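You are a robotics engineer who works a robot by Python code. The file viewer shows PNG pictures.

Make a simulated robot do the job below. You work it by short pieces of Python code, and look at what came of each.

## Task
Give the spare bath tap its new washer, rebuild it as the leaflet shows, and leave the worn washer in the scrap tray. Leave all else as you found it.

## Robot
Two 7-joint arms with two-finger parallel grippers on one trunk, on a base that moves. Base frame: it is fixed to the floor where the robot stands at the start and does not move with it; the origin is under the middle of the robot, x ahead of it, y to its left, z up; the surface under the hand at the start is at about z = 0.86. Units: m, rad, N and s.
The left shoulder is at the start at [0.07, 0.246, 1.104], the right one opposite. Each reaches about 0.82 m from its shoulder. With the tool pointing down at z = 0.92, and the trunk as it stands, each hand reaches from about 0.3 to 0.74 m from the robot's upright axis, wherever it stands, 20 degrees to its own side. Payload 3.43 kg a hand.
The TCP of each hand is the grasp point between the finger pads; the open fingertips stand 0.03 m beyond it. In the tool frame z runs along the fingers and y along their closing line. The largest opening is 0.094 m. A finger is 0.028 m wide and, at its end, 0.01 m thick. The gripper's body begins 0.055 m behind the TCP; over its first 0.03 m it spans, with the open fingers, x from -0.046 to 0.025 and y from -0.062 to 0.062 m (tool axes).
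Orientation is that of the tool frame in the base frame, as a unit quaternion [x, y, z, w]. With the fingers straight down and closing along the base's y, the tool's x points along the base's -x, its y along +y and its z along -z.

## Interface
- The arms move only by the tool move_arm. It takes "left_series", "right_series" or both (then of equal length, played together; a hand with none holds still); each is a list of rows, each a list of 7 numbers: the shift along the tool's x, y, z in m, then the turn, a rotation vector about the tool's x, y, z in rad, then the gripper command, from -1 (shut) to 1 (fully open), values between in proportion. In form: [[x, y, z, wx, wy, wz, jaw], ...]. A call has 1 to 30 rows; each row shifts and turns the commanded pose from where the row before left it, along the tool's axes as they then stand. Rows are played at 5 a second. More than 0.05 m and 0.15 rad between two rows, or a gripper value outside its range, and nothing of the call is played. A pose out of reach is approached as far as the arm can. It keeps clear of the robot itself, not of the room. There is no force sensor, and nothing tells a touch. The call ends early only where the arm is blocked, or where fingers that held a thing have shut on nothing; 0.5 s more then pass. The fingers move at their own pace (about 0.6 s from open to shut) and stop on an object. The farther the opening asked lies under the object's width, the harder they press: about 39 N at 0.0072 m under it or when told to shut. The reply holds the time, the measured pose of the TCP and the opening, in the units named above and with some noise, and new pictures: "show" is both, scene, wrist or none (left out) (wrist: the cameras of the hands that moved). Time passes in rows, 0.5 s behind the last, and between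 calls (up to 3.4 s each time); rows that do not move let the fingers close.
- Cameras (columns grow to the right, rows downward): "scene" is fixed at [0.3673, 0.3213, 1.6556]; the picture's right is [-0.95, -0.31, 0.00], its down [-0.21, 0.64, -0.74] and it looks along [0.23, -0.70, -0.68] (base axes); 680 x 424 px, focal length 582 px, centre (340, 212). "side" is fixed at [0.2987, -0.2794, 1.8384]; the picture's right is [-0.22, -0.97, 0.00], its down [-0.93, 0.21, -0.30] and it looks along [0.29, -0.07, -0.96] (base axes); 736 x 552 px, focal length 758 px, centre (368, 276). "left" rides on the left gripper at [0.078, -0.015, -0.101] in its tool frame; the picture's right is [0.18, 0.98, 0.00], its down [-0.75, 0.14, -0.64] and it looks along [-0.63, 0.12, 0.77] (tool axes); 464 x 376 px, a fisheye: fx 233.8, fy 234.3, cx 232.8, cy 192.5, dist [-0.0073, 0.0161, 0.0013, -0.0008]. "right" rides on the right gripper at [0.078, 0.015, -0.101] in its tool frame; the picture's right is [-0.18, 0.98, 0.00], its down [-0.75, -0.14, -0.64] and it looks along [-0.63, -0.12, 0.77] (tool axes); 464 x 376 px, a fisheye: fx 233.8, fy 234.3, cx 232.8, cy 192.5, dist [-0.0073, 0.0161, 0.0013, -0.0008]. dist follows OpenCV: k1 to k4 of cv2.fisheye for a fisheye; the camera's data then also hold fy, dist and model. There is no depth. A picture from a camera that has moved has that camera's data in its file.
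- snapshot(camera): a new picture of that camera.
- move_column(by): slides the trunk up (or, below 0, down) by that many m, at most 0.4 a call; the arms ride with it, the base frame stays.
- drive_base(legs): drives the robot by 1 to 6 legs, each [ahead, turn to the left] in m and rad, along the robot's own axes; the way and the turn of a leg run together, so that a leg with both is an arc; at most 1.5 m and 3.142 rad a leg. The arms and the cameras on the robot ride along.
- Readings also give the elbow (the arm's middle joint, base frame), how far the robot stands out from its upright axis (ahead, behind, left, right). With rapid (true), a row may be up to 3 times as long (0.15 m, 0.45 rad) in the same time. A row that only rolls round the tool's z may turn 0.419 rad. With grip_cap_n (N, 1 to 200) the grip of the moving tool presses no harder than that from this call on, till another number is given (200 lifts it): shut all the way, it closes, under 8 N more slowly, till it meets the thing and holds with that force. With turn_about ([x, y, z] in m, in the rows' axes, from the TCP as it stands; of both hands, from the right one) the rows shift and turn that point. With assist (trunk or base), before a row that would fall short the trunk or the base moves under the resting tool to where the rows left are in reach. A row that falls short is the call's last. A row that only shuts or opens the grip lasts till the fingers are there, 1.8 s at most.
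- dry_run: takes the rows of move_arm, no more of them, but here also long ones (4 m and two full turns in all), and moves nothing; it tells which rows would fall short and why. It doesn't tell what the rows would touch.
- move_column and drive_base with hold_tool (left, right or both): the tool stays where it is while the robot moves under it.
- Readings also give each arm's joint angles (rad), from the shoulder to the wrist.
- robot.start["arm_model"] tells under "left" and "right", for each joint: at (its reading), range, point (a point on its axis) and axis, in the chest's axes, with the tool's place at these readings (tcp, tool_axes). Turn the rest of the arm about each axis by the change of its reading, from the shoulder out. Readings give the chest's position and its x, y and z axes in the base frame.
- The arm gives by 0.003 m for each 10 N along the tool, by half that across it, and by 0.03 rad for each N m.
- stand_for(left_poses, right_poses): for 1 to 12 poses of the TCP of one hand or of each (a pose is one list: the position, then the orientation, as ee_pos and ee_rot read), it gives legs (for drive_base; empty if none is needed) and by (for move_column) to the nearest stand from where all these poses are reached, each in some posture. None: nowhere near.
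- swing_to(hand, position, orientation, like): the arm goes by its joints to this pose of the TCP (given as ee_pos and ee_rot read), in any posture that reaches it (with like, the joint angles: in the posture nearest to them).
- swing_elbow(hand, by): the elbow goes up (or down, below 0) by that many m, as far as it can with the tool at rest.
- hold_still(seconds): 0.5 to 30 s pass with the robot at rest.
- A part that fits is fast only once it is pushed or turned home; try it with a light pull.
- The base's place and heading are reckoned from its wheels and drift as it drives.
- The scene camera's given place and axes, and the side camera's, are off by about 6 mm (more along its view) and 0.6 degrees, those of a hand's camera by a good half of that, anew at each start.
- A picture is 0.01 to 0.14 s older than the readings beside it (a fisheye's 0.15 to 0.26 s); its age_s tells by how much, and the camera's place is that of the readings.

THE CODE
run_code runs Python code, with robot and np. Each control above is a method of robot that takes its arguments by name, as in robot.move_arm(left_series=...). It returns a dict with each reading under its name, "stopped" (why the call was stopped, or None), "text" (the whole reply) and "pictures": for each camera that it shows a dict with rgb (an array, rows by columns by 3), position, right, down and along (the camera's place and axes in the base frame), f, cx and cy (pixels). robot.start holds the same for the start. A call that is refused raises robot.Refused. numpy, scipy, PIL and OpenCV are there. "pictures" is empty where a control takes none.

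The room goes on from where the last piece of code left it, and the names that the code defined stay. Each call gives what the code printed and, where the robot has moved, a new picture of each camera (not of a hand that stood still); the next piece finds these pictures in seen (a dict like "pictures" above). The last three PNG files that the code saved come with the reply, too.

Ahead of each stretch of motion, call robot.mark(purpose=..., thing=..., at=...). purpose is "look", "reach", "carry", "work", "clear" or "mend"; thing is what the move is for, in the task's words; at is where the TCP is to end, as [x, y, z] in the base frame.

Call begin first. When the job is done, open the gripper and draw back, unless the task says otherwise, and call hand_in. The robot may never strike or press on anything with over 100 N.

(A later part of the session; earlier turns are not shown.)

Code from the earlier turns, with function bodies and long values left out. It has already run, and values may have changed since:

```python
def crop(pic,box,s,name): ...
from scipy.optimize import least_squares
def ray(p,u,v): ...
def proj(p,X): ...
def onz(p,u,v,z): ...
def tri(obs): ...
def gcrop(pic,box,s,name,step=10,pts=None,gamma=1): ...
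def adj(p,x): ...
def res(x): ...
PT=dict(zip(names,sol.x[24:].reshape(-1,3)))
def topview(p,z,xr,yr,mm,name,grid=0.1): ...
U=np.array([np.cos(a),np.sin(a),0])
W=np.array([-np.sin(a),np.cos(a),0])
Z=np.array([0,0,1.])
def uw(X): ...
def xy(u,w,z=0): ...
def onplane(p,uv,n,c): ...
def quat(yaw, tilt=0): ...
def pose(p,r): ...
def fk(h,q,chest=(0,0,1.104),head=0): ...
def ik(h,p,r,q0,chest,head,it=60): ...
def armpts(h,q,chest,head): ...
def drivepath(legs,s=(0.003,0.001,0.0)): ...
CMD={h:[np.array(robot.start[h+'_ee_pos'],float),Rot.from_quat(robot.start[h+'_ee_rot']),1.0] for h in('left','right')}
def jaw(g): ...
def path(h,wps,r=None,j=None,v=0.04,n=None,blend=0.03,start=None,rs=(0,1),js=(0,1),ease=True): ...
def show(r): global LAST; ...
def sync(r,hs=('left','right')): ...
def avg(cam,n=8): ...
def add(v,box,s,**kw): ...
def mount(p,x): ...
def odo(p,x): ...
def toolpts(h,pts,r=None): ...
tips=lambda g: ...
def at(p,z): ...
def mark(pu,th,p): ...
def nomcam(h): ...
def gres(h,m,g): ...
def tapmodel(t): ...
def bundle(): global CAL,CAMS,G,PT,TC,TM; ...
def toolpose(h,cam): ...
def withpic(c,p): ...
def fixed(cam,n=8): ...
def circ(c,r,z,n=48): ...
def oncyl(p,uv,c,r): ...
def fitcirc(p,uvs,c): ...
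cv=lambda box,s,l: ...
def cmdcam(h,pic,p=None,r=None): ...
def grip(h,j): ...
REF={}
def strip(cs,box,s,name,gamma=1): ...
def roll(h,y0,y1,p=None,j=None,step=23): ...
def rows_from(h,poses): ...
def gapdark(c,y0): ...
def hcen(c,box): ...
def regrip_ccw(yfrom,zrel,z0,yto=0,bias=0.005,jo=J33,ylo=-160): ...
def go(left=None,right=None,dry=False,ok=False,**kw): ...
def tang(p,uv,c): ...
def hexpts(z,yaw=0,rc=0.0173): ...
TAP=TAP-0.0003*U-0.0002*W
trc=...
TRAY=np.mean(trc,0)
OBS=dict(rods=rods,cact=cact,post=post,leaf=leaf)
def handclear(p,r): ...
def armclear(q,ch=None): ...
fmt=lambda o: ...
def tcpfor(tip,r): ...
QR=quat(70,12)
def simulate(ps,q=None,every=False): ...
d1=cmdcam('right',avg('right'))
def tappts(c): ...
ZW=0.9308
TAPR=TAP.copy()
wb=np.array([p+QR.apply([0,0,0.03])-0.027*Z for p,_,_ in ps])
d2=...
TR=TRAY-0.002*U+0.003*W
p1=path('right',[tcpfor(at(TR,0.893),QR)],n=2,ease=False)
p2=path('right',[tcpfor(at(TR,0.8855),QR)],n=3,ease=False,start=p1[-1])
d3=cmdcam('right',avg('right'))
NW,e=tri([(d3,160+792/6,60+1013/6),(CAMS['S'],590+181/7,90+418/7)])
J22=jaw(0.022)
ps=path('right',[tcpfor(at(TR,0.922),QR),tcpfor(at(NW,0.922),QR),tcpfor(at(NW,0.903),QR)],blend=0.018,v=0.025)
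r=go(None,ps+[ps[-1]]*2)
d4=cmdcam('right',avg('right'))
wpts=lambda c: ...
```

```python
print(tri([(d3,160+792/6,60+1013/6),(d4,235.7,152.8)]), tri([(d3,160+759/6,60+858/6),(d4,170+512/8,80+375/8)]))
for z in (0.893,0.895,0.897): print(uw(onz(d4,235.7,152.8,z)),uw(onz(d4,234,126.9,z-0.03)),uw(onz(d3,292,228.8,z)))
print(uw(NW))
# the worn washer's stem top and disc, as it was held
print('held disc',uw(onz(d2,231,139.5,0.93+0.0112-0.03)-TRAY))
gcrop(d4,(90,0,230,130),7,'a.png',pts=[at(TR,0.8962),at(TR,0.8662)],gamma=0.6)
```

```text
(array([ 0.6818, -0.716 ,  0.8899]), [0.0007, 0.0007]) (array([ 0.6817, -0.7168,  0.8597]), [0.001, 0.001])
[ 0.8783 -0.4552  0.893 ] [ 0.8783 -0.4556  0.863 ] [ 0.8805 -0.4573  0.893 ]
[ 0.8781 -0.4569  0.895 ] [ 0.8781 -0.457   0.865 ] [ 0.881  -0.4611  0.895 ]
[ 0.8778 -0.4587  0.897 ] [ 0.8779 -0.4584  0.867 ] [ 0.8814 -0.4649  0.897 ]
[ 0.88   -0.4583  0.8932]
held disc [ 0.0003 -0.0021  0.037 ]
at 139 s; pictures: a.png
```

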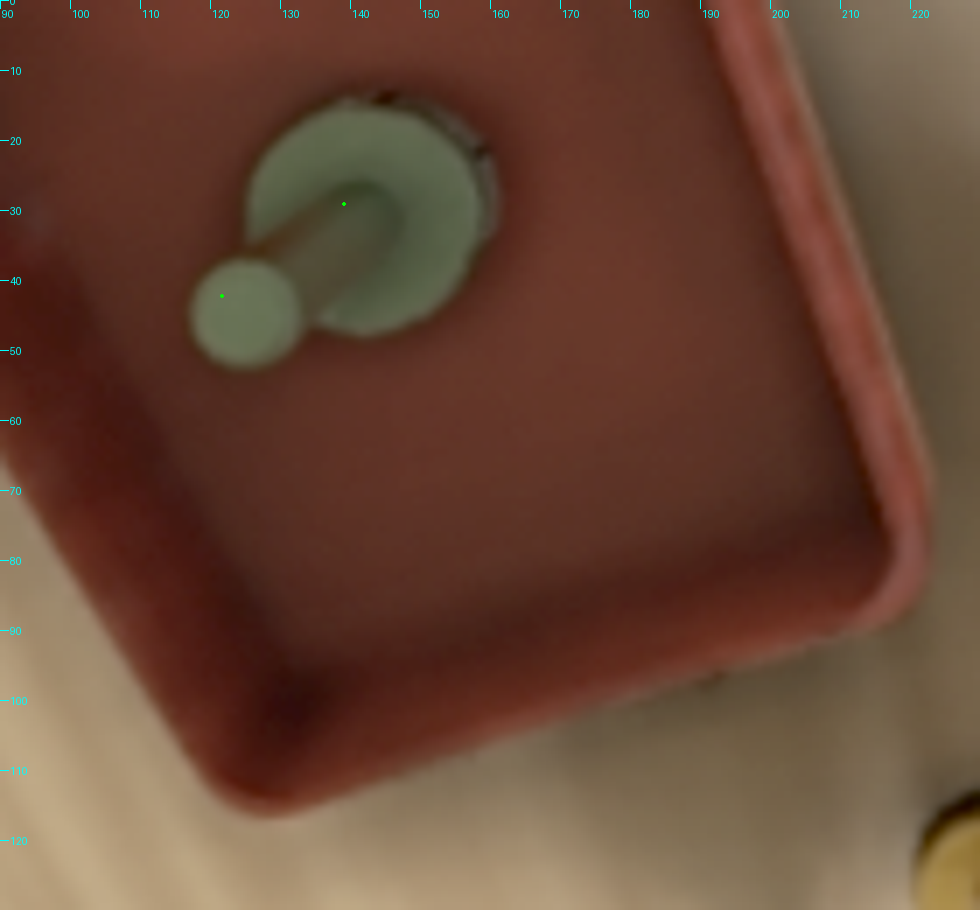

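```python
NW=xy(0.8782,-0.4560,0.894)
mark('reach','new washer',tcpfor(at(NW,0.8828),QR))
ps=path('right',[tcpfor(at(NW,0.897),QR),tcpfor(at(NW,0.8828),QR)],n=4,blend=0.004)
r=go(None,ps+[ps[-1]])
d5=cmdcam('right',avg('right')); print(fmt(armclear(r['right_joint angles'])))
gcrop(d5,(180,100,290,210),8,'a.png',pts=wpts(NW),gamma=0.6); strip([d2,d5],(200,110,265,190),9,'b.png',0.55); gcrop(fixed('scene'),(325,105,375,165),12,'c.png')
```

```text
t 140.6 stopped None base [0.1596, -0.2745, 0.075] chest [0.1544, -0.2749, 1.2338]
left [0.6688 0.0346 1.0397] err mm [ 1.1  2.4 -0.3] rot [-0.     0.003  0.   ] gap 0.0296 q [2.424, 0.372, 0.244, 1.66, -0.298, -1.038, 2.29] elb [0.3989, 0.0887, 1.4202]
right [ 0.6775 -0.725   0.9129] err mm [0.2 0.3 0.8] rot [-0.001  0.001  0.002] gap 0.0215 q [1.859, 1.311, 0.824, 1.456, -0.888, -1.203, -0.836] elb [0.3595, -0.7827, 1.243]
rods 0.102 cact 0.254 post 0.360 leaf 0.125
at 141 s; pictures: scene, right, side, a.png, b.png, c.png
```

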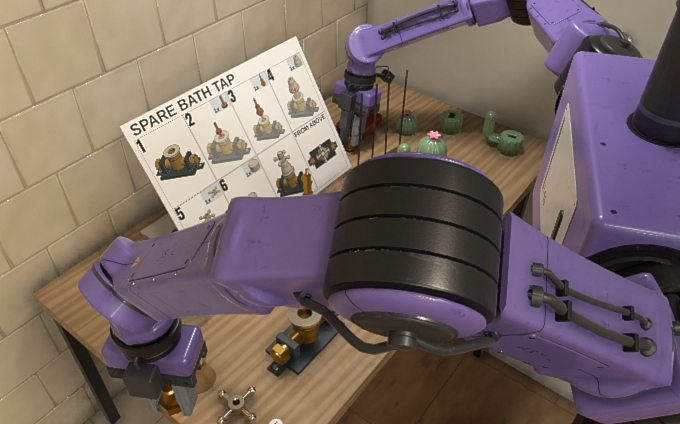

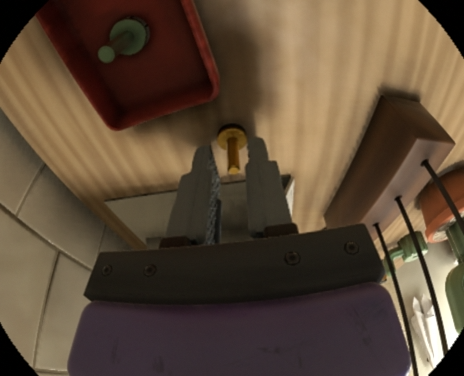

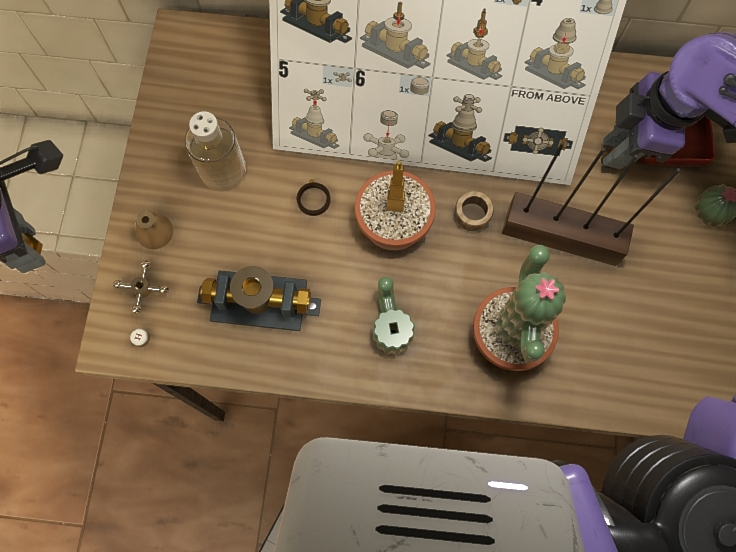

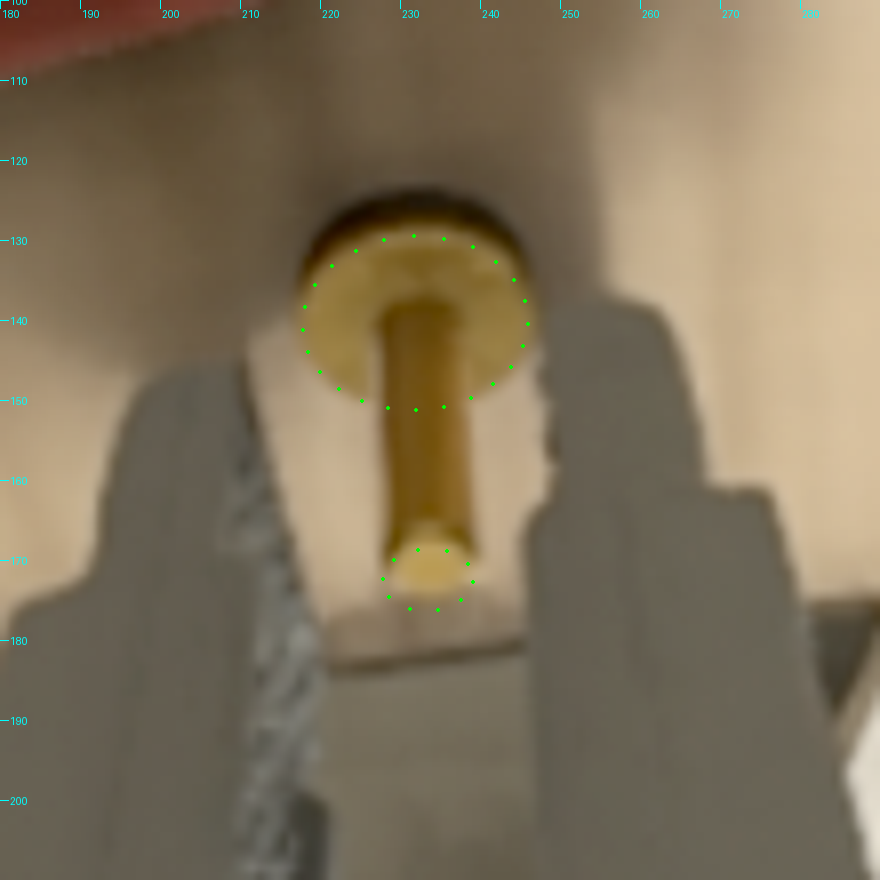

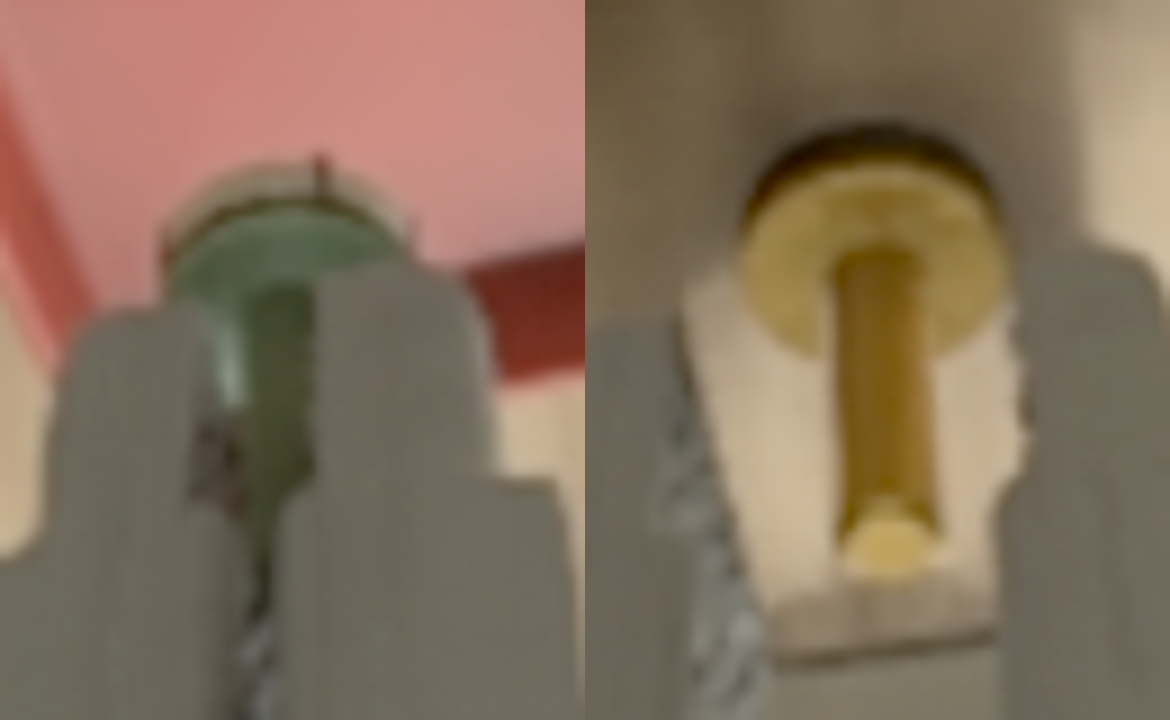

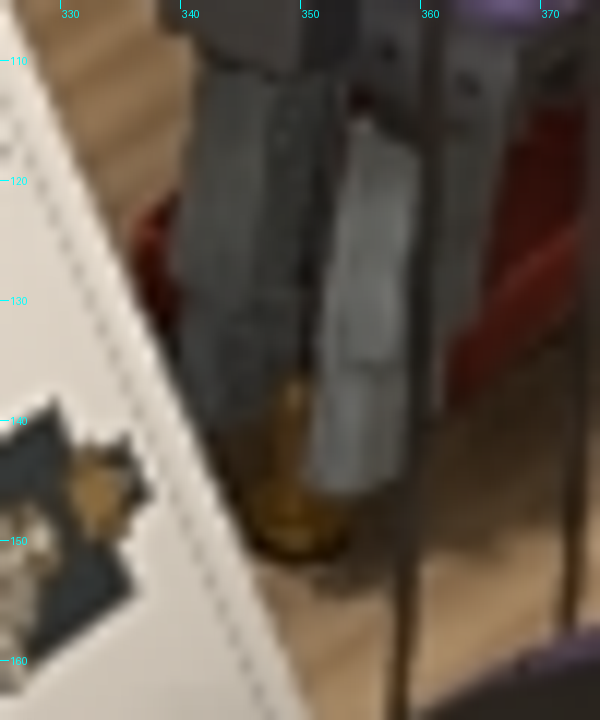

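```python
r=go(None,grip('right',-1),grip_cap_n=20)
d6=cmdcam('right',avg('right'))
strip([d2,d5,d6],(200,110,265,190),7,'b.png',0.55); strip([d5,d6],(90,0,230,135),4,'a.png',0.55)
```

```text
t 141.6 stopped None base [0.1596, -0.2745, 0.075] chest [0.1545, -0.275, 1.2338]
left [0.6689 0.0345 1.0396] err mm [ 1.2  2.3 -0.4] rot [-0.     0.003  0.   ] gap 0.0296 q [2.424, 0.372, 0.244, 1.66, -0.298, -1.038, 2.29] elb [0.3989, 0.0887, 1.4202]
right [ 0.678  -0.7253  0.9134] err mm [0.7 0.  1.3] rot [-0.001  0.001  0.002] gap 0.0065 q [1.859, 1.309, 0.824, 1.452, -0.885, -1.204, -0.836] elb [0.3662, -0.7816, 1.2411]
at 142 s; pictures: scene, right, side, b.png, a.png
```

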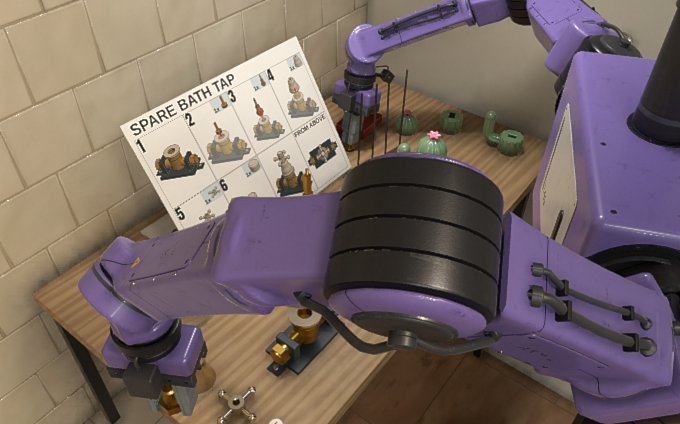

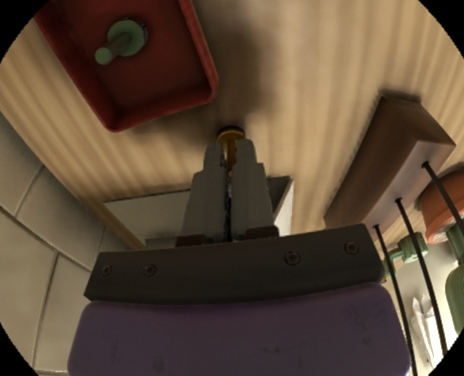

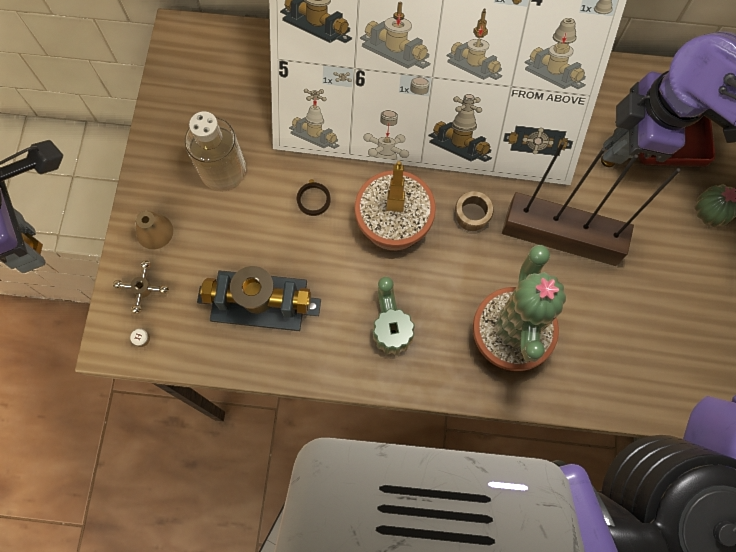

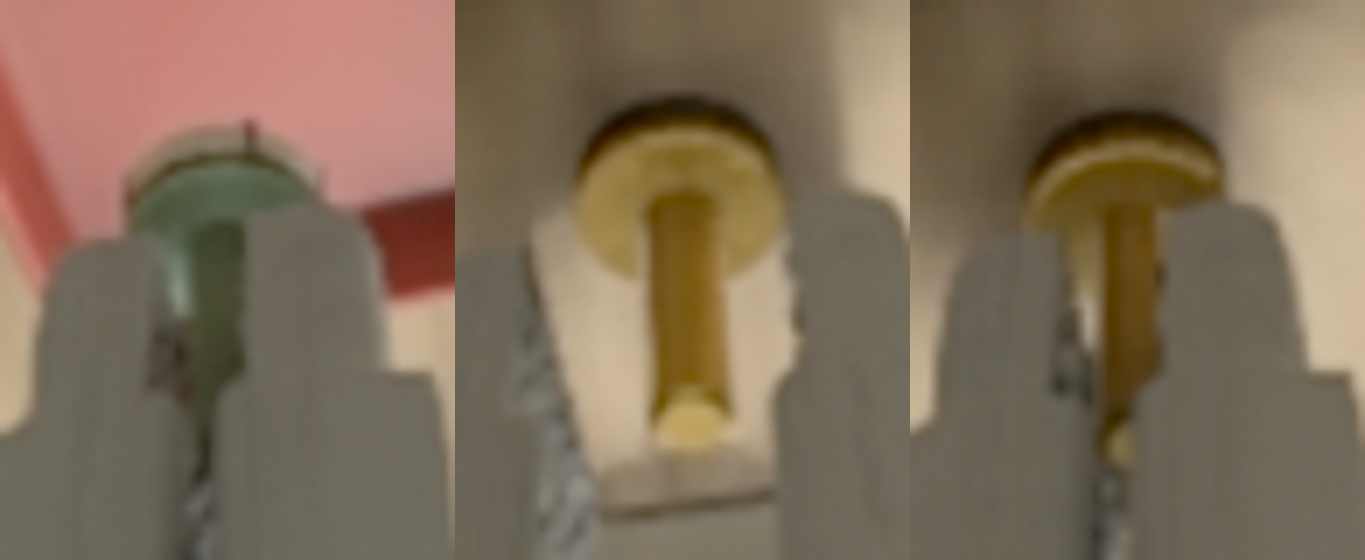

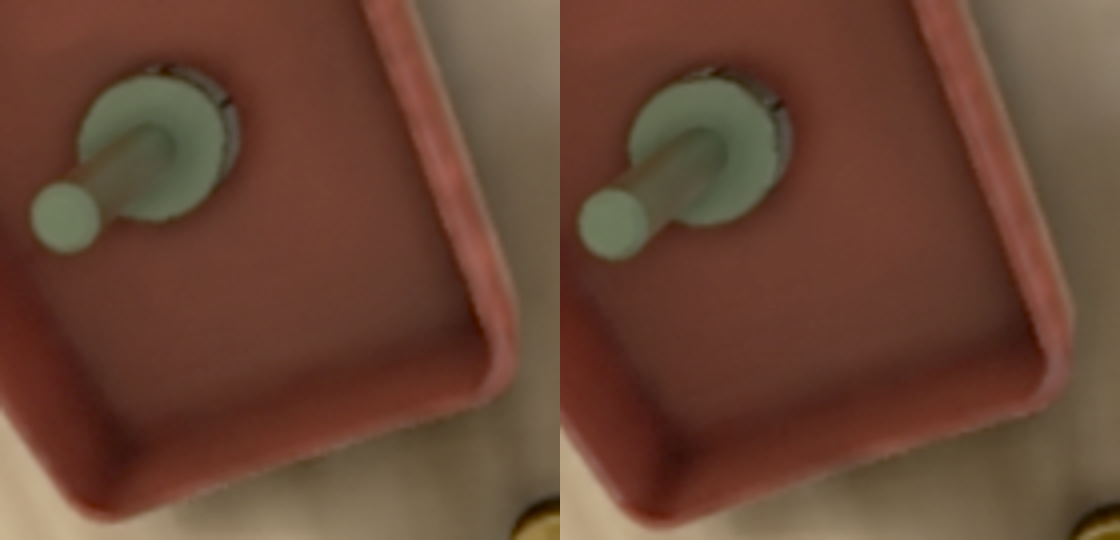

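```python
p1=path('right',[tcpfor(at(NW,1.18),QR),tcpfor(at(TAPR,1.165),QR),tcpfor(at(TAPR,0.96),QR)],blend=0.095,v=0.042)
simulate(p1); r=go(None,p1,dry=True)
wb=np.array([p+QR.apply([0,0,0.03])-0.028*Z for p,_,_ in p1]); cl={k:np.linalg.norm(wb[:,None]-X,axis=2).min().round(3) for k,X in OBS.items()}; print(cl)
if 'every row' in r['text'] and len(p1)<=27 and min(cl.values())>0.04:
    mark('carry','new washer',tcpfor(at(TAPR,ZW),QR))
    r=go(None,p1+[p1[-1]]*3)
    d7=cmdcam('right',avg('right'))
    gcrop(d7,(170,70,300,210),7,'a.png',pts=tappts(TAP),gamma=0.7); gcrop(d7,(130,0,330,110),6,'b.png',pts=tappts(TAP)); gcrop(fixed('scene'),(275,290,335,350),12,'c.png')
```

```text
hand rods 0.066 cact 0.159 post 0.118 leaf 0.030 | arm rods 0.109 cact 0.215 post 0.210 leaf 0.132 | q [ 1.99  0.22  0.99  1.81 -1.04 -0.97  0.53] elbow [ 0.5143 -0.533   1.3371]
24 rows: every row is in reach
{'rods': np.float64(0.058), 'cact': np.float64(0.183), 'post': np.float64(0.1), 'leaf': np.float64(0.049)}
t 147.1 stopped None base [0.1596, -0.2745, 0.075] chest [0.1554, -0.2752, 1.2355]
left [0.6688 0.0348 1.0395] err mm [ 1.1  2.6 -0.5] rot [-0.     0.003  0.   ] gap 0.0296 q [2.423, 0.372, 0.244, 1.66, -0.3, -1.035, 2.288] elb [0.4012, 0.0878, 1.4206]
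right [ 0.5873 -0.2065  0.9924] err mm [-2.5  1.8  3.1] rot [-0.002  0.003  0.002] gap 0.0065 q [1.939, 0.246, 1.049, 1.815, -1.079, -1.042, 0.574] elb [0.5206, -0.5413, 1.3257]
at 147 s; pictures: scene, right, side, a.png, b.png, c.png
```

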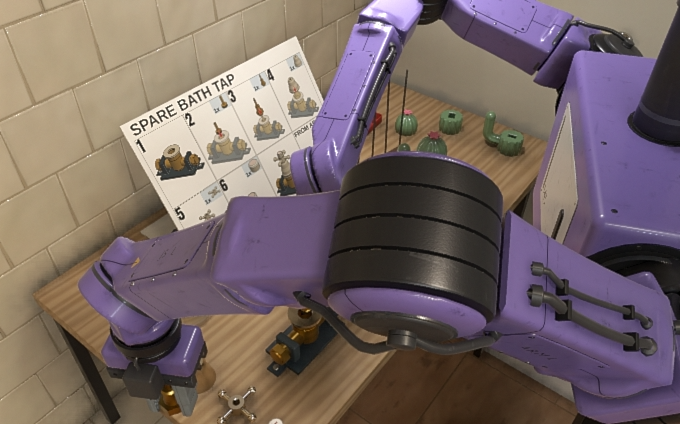

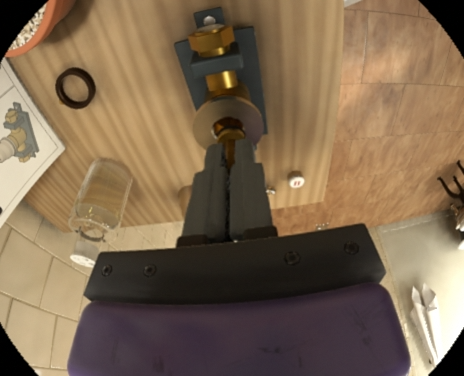

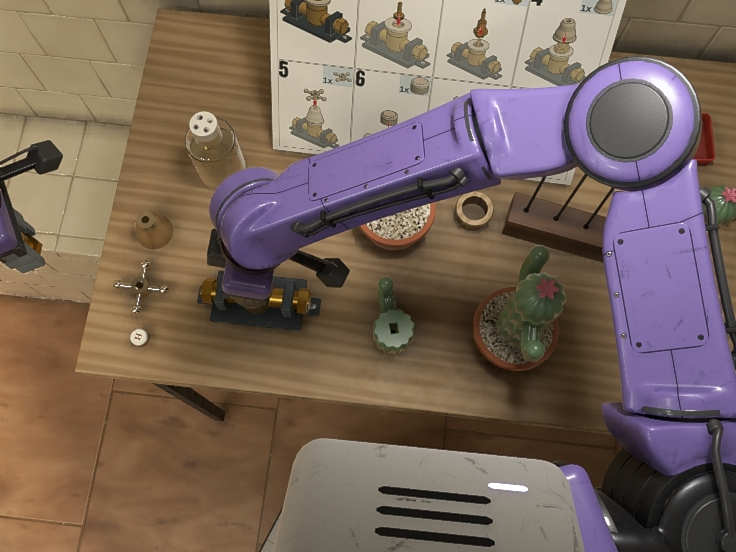

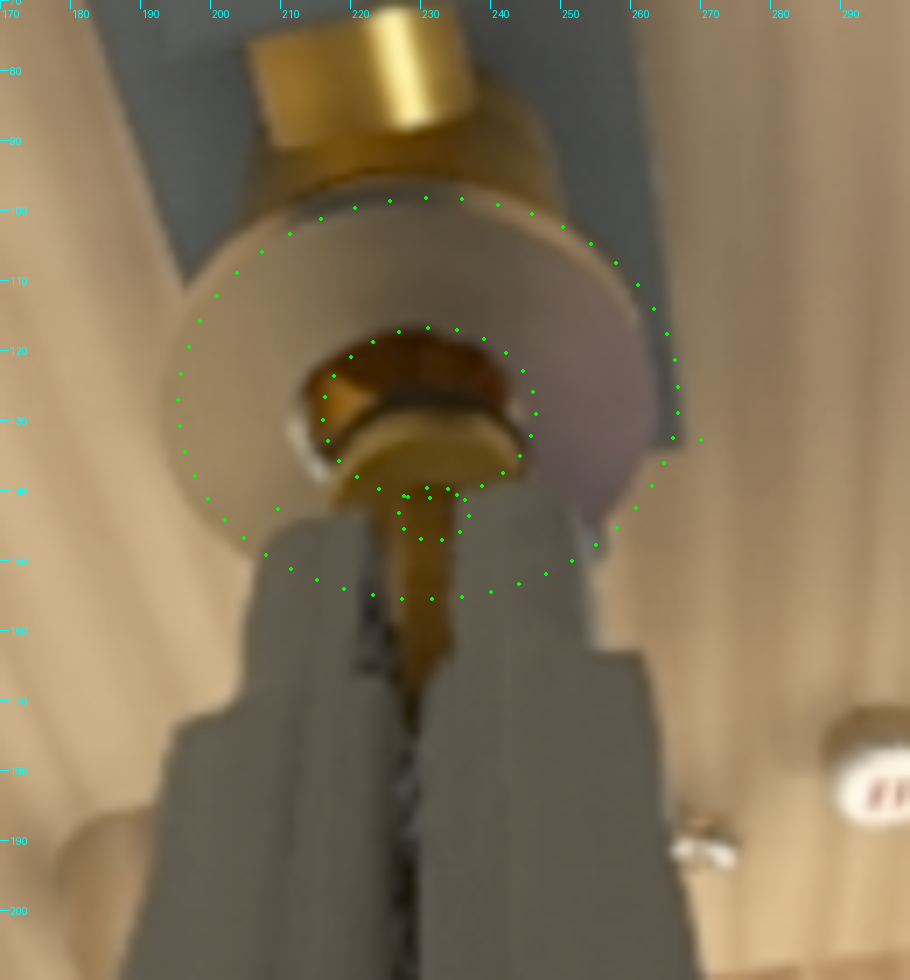

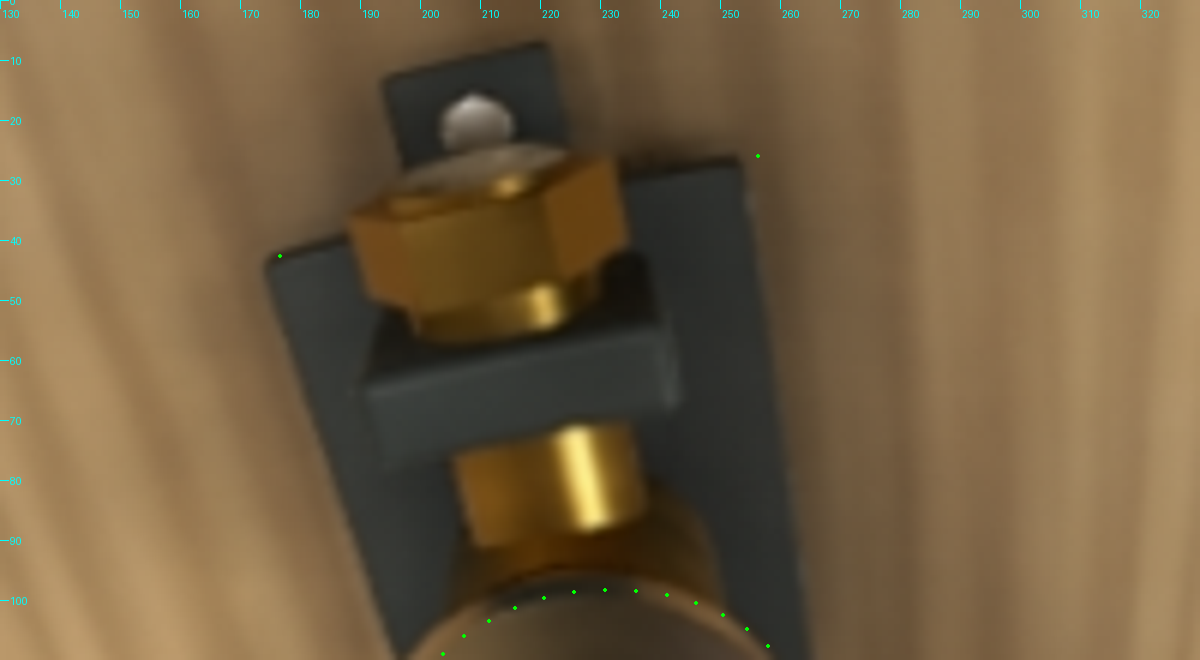

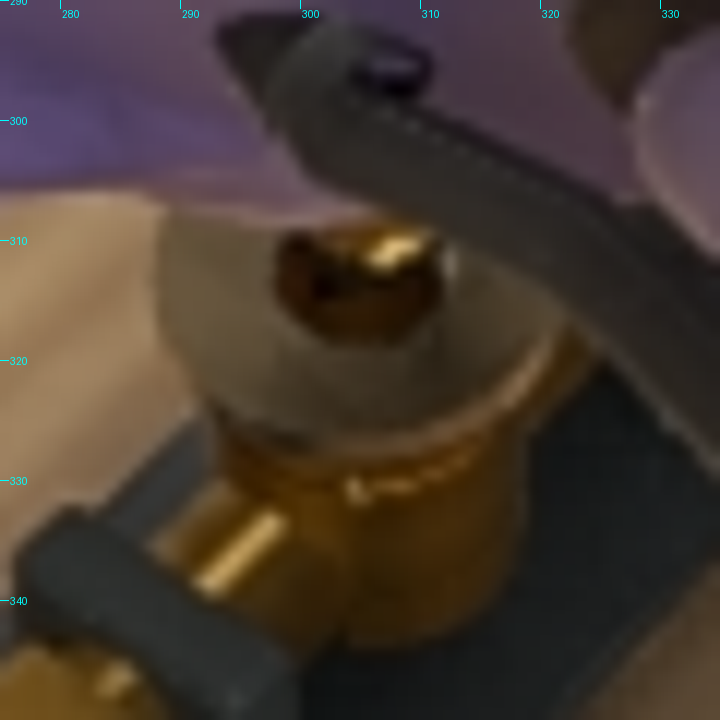

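```python
Cw=fixed('scene',32); d7=cmdcam('right',avg('right',24))
gcrop(Cw,(293,303,317,323),36,'a.png',step=2,gamma=0.45,pts=circ(TM,0.0115,0.9265,36))
gcrop(d7,(205,110,255,150),20,'b.png',step=5,gamma=0.55)
print(Cw['rgb'][308:321,298:312,0])
```

```text
[[127 127 126 125 115 109 108 100  95  84  74  67  63  54]
 [ 85  63  64  82  78  84  85  84  87 113 118 112  97  67]
 [ 55  30  28  53  72  89  85  90 129 207 204 164  80  52]
 [ 46  39  34  32  38  58  56 101 172 189 117  77  42  63]
 [ 50  42  37  27  26  32  31  50  80  83  40  28  26  50]
 [ 47  45  40  19  17  25  28  30  28  29  31  33  25  34]
 [ 49  44  40  20  19  29  33  39  39  35  34  35  27  34]
 [ 68  45  36  35  42  44  45  46  43  40  37  34  30  40]
 [ 91  62  38  36  39  44  46  46  43  39  37  33  42  51]
 [ 92  91  66  41  37  41  44  43  41  36  35  43  53  46]
 [ 84  89  83  69  51  50  52  47  48  39  43  51  54  44]
 [ 77  77  75  72  71  69  65  63  58  59  59  51  45  42]
 [ 73  71  69  70  68  66  63  61  59  58  58  50  45  43]]
at 147 s; pictures: a.png, b.png
```

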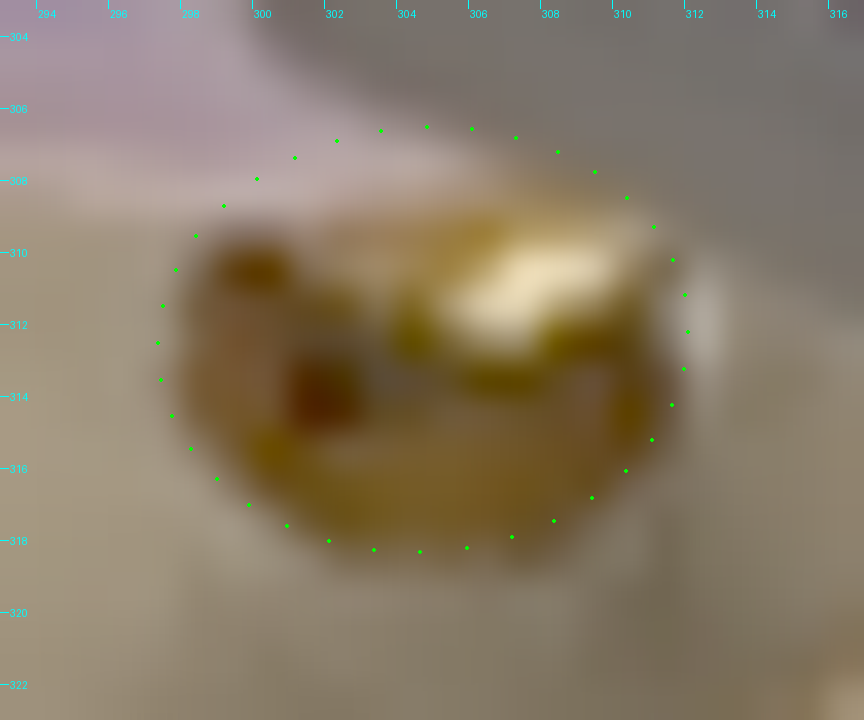

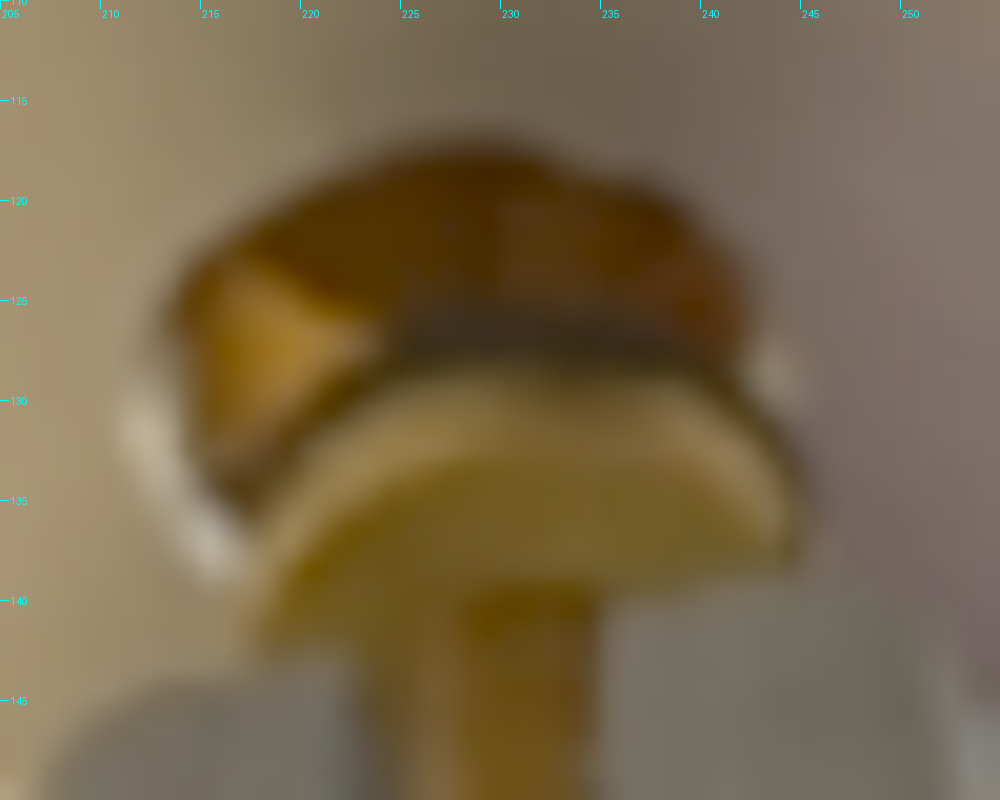

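```python
def ext(cam,c,r):
    q=proj(cam,circ(c,r,c[2],180)); return np.array([(q[:,0].min()+q[:,0].max())/2,q[:,1].min(),q[:,1].max()])
B=at(TAP,0.9265); Bs=at(TM,0.9265)
def f(v):
    d=xy(*v); a=ext(d7,B+d,0.01)-ext(d7,B,0.0115); b=ext(CAMS['C'],Bs+d,0.01)-ext(CAMS['C'],Bs,0.0115)
    return [a[0]-(231.0-228.2),a[1]-(125.7-116.9),(b[2]-(314.0-318.5))]
s=least_squares(f,[0,0,0.005],x_scale=0.001); print(s.x*1000)
for dy in(-0.5,0.5):
    print(least_squares(lambda v:np.array(f(v))-[0,0,dy],[0,0,0.005],x_scale=0.001).x*1000)
```

```text
[-1.8402 -0.4906 10.2775]
[-1.9139 -1.0221 11.0317]
[-1.7666  0.0413  9.5229]
at 147 s; pictures: none, as the robot has not moved
```

```python
TAPR=TAPR+0.0021*U+0.0004*W
ps=path('right',[tcpfor(at(TAPR,0.9535),QR)],n=2,ease=False)
r=go(None,ps+[ps[-1]]*2)
Cw=fixed('scene',24); d8=cmdcam('right',avg('right',16))
gcrop(Cw,(293,303,317,323),30,'a.png',step=2,gamma=0.45,pts=circ(TM,0.0115,0.9265,36))
gcrop(d8,(205,110,255,150),20,'b.png',step=5,gamma=0.55); gcrop(d8,(170,70,300,210),6,'c.png',pts=tappts(TAPR),gamma=0.7)
print(Cw['rgb'][308:321,298:312,0])
```

```text
t 148.0 stopped None base [0.1596, -0.2745, 0.075] chest [0.1555, -0.2753, 1.2355]
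left [0.6689 0.0347 1.0395] err mm [ 1.2  2.5 -0.5] rot [-0.     0.003  0.   ] gap 0.0296 q [2.423, 0.372, 0.244, 1.66, -0.3, -1.035, 2.288] elb [0.4012, 0.0878, 1.4206]
right [ 0.592  -0.2065  0.9851] err mm [0.1 2.1 2.3] rot [-0.001  0.001  0.002] gap 0.0065 q [1.925, 0.243, 1.038, 1.803, -1.091, -1.03, 0.564] elb [0.5187, -0.5389, 1.324]
[[116 113 114 119 115 111 109  93  87  88  79  67  55  51]
 [ 89  76  76  85  90  97 104  91  97 100 104  94  65  59]
 [ 86  76  72  85  88  87  87  89  96 108 108  85  45  58]
 [ 61  92  89  88  92  92 118 133 126 142 101  54  24  46]
 [ 36  61  86  92  98 121 211 243 203 146  69  33  18  40]
 [ 19  27  50  59  74  84 110 122 104  66  34  25  15  28]
 [ 24   9  22  30  39  45  42  33  32  26  23  19  15  34]
 [ 37   7  10  23  27  30  29  27  24  12   7  10  23  49]
 [ 63  35  31  24  22  26  26  21  14  11  13  21  47  66]
 [ 85  78  61  37  25  27  27  23  18  19  38  51  66  64]
 [ 76  81  77  65  45  42  43  39  44  43  57  62  65  61]
 [ 69  71  71  70  68  67  64  63  60  61  62  58  55  59]
 [ 67  63  65  67  67  64  62  61  61  60  60  55  53  56]]
at 148 s; pictures: scene, right, side, a.png, b.png, c.png
```

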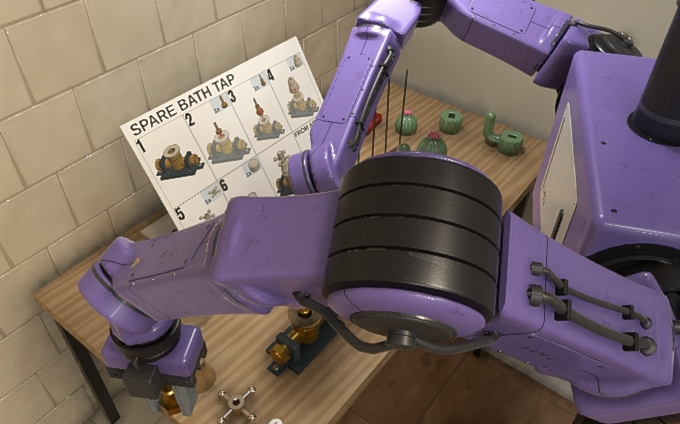

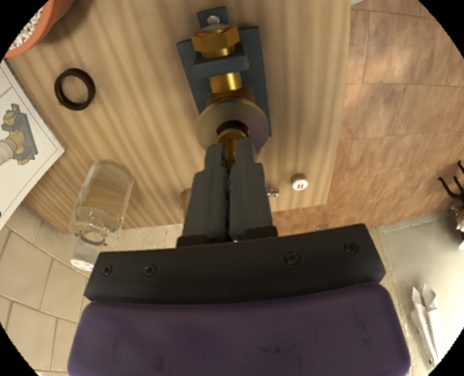

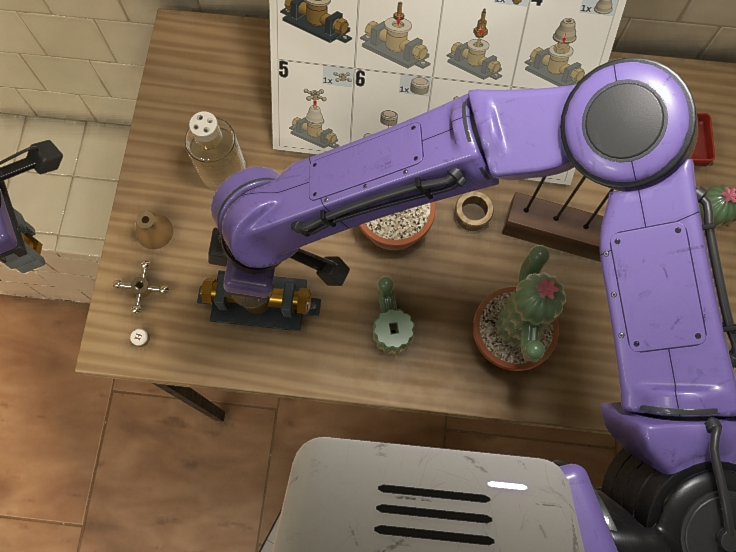

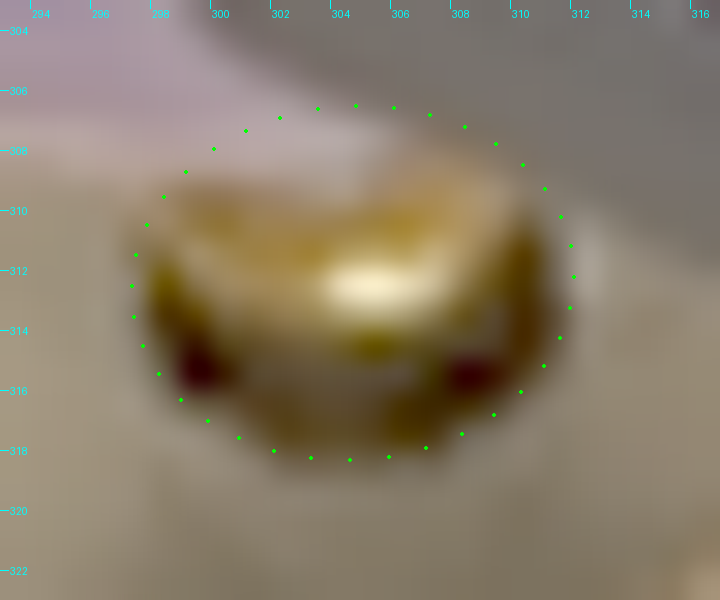

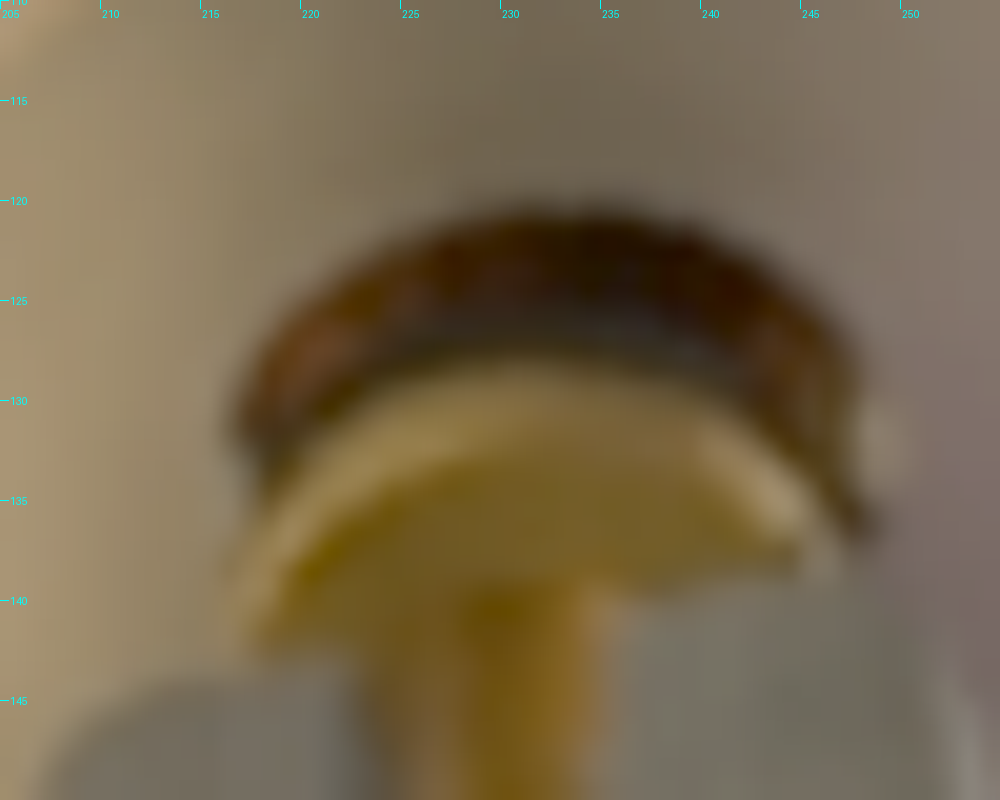

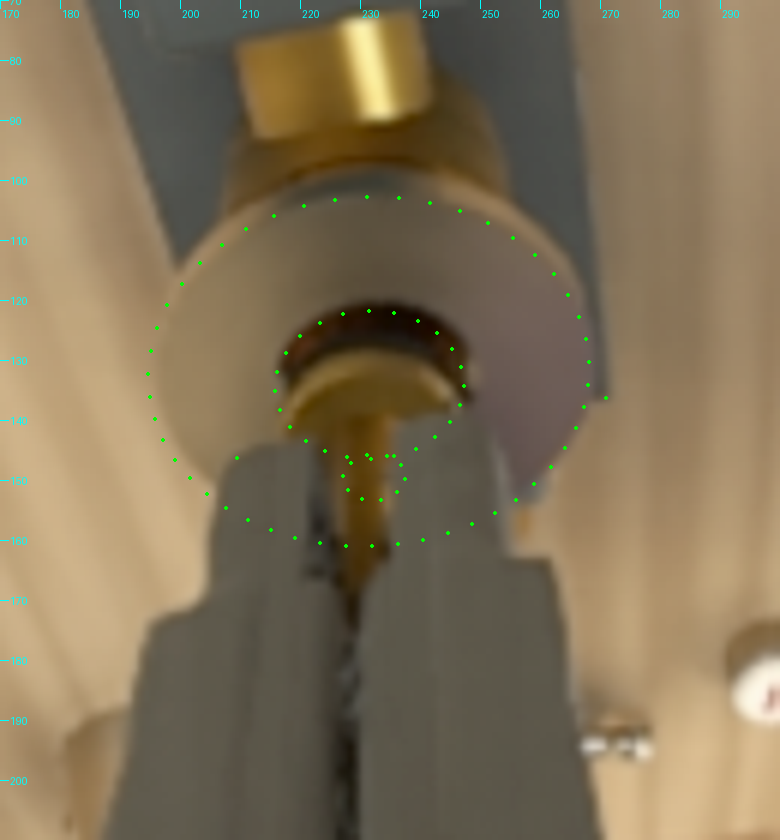

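```python
TAPR=TAPR-0.0005*U-0.0002*W
mark('carry','new washer',tcpfor(at(TAPR,0.9295),QR))
p1=path('right',[tcpfor(at(TAPR,0.9435),QR)],n=3,ease=False)
r=go(None,p1+[p1[-1]])
err=r['right_ee_pos'][2]-CMD['right'][0][2]
d9=cmdcam('right',avg('right')); Cw=fixed('scene')
if err<0.004:
    ps=path('right',[tcpfor(at(TAPR,0.9295),QR)],n=3,ease=False); r=go(None,ps+[ps[-1]]*2)
d10=cmdcam('right',avg('right'))
strip([d8,d9,d10,REF['w_seat']],(200,100,265,190),5,'a.png',0.5); strip([Cw,fixed('scene')],(285,300,325,335),14,'b.png',0.6)
```

```text
t 149.0 stopped None base [0.1596, -0.2745, 0.075] chest [0.1557, -0.2753, 1.2355]
left [0.6691 0.0348 1.0394] err mm [ 1.4  2.6 -0.6] rot [-0.     0.003  0.   ] gap 0.0296 q [2.423, 0.372, 0.244, 1.66, -0.3, -1.035, 2.288] elb [0.4012, 0.0878, 1.4206]
right [ 0.5907 -0.2081  0.9741] err mm [-0.7  0.5  1.3] rot [-0.002  0.003 -0.001] gap 0.0065 q [1.909, 0.232, 1.023, 1.796, -1.115, -1.007, 0.565] elb [0.5243, -0.5376, 1.3183]
t 150.1 stopped None base [0.1596, -0.2745, 0.075] chest [0.1556, -0.2758, 1.2356]
left [0.6684 0.0324 1.0391] err mm [ 0.7  0.2 -0.9] rot [-0.002  0.001  0.   ] gap 0.0296 q [2.421, 0.372, 0.244, 1.66, -0.302, -1.035, 2.288] elb [0.4012, 0.0878, 1.4206]
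right [ 0.5919 -0.2083  0.9629] err mm [0.5 0.3 4.1] rot [ 0.004 -0.003 -0.001] gap 0.0065 q [1.892, 0.222, 1.004, 1.787, -1.148, -0.976, 0.567] elb [0.5241, -0.535, 1.3126]
at 150 s; pictures: scene, right, side, a.png, b.png
```

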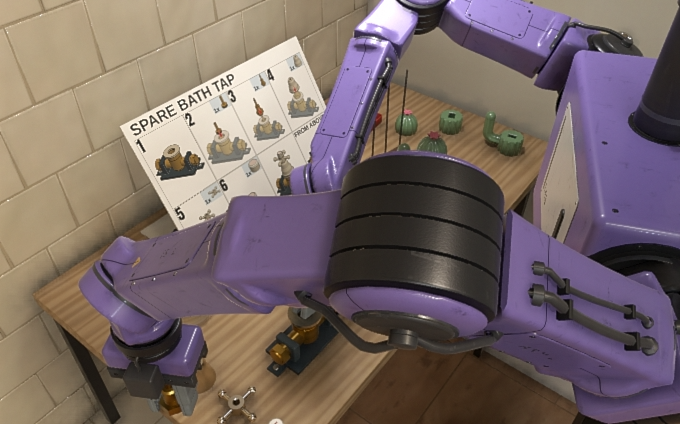

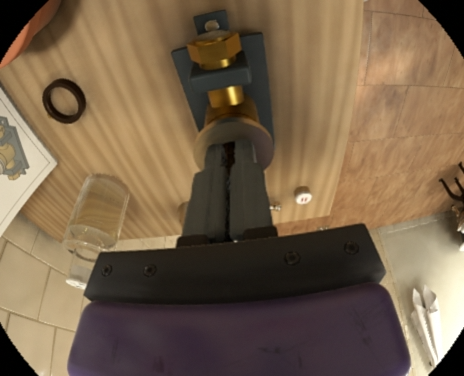

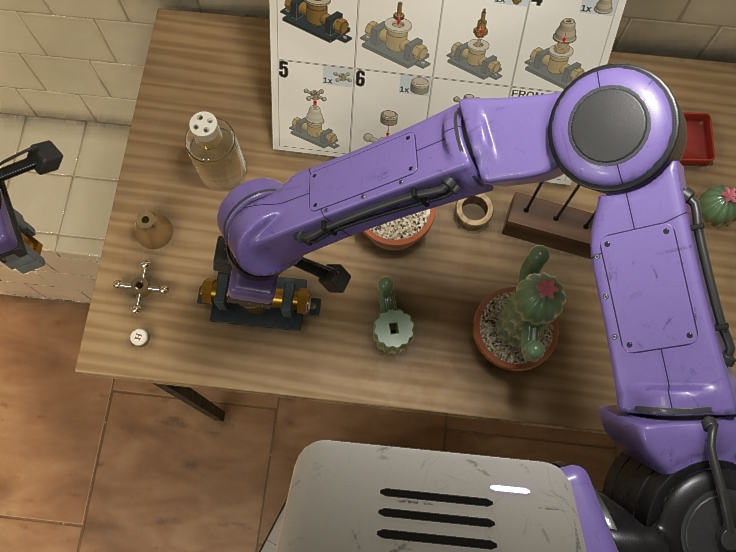

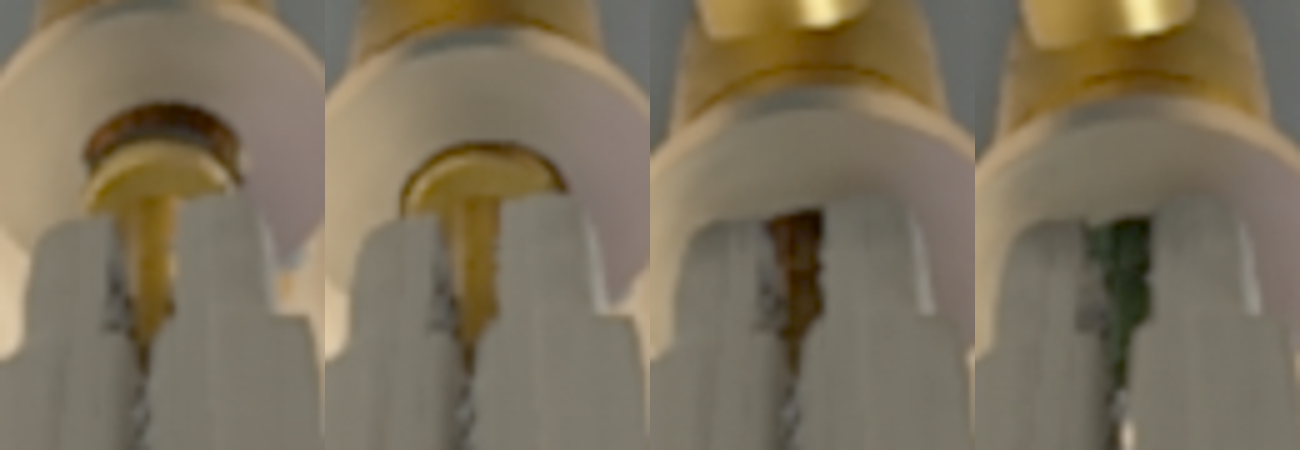

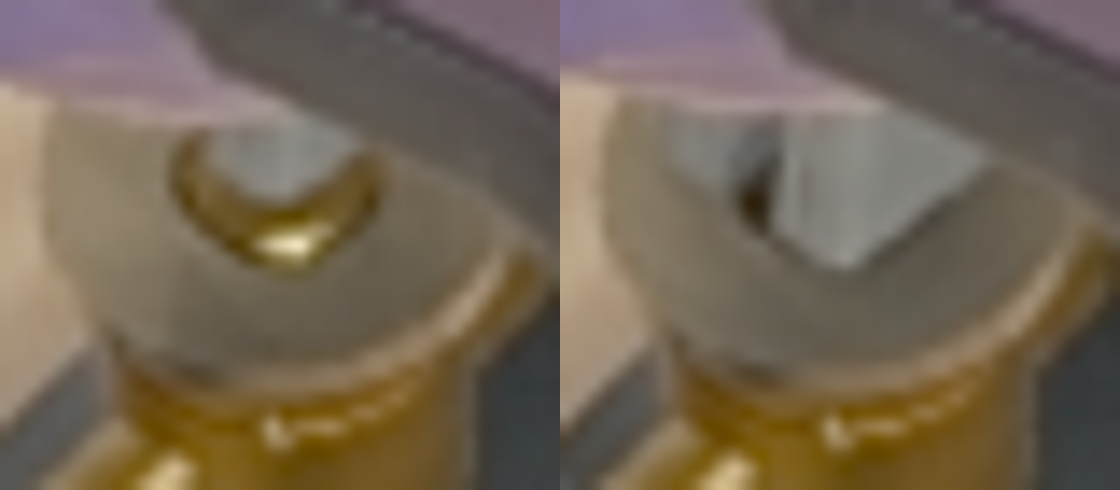

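```python
mark('clear','new washer',tcpfor(at(TAPR,0.96),QR))
p0=[[tcpfor(at(TAPR,0.9322),QR),QR,-1],[tcpfor(at(TAPR,0.9322),QR),QR,jaw(0.026)]]
r=go(None,p0)
ps=path('right',[tcpfor(at(TAPR,0.9615),QR)],n=3,ease=False)
r=go(None,ps+[ps[-1]]*2)
d11=cmdcam('right',avg('right'))
gcrop(d11,(170,70,300,210),7,'a.png',pts=tappts(TAPR),gamma=0.7); strip([d1,d11],(205,105,260,155),12,'b.png',0.5); strip([REF['head_up_sc'],fixed('scene')],(285,300,325,335),14,'c.png',0.6)
```

```text
t 150.8 stopped None base [0.1596, -0.2745, 0.075] chest [0.1544, -0.2744, 1.235]
left [0.669  0.0338 1.0383] err mm [ 1.3  1.6 -1.7] rot [-0.     0.003  0.   ] gap 0.0296 q [2.423, 0.372, 0.244, 1.66, -0.3, -1.037, 2.288] elb [0.4012, 0.0878, 1.4206]
right [ 0.5932 -0.2081  0.9624] err mm [1.8 0.5 0.9] rot [ 0.004 -0.003 -0.001] gap 0.0263 q [1.894, 0.225, 1.002, 1.789, -1.148, -0.974, 0.567] elb [0.5241, -0.535, 1.3126]
t 151.9 stopped None base [0.1596, -0.2745, 0.075] chest [0.1541, -0.2745, 1.2347]
left [0.6688 0.0338 1.0385] err mm [ 1.1  1.6 -1.5] rot [-0.     0.003  0.   ] gap 0.0296 q [2.423, 0.372, 0.244, 1.66, -0.3, -1.037, 2.288] elb [0.3983, 0.0871, 1.4213]
right [ 0.5912 -0.2109  0.9934] err mm [-0.2 -2.3  2.6] rot [ 0.002 -0.002 -0.001] gap 0.0266 q [1.946, 0.257, 1.042, 1.819, -1.08, -1.033, 0.564] elb [0.5205, -0.5417, 1.3258]
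at 152 s; pictures: scene, right, side, a.png, b.png, c.png
```

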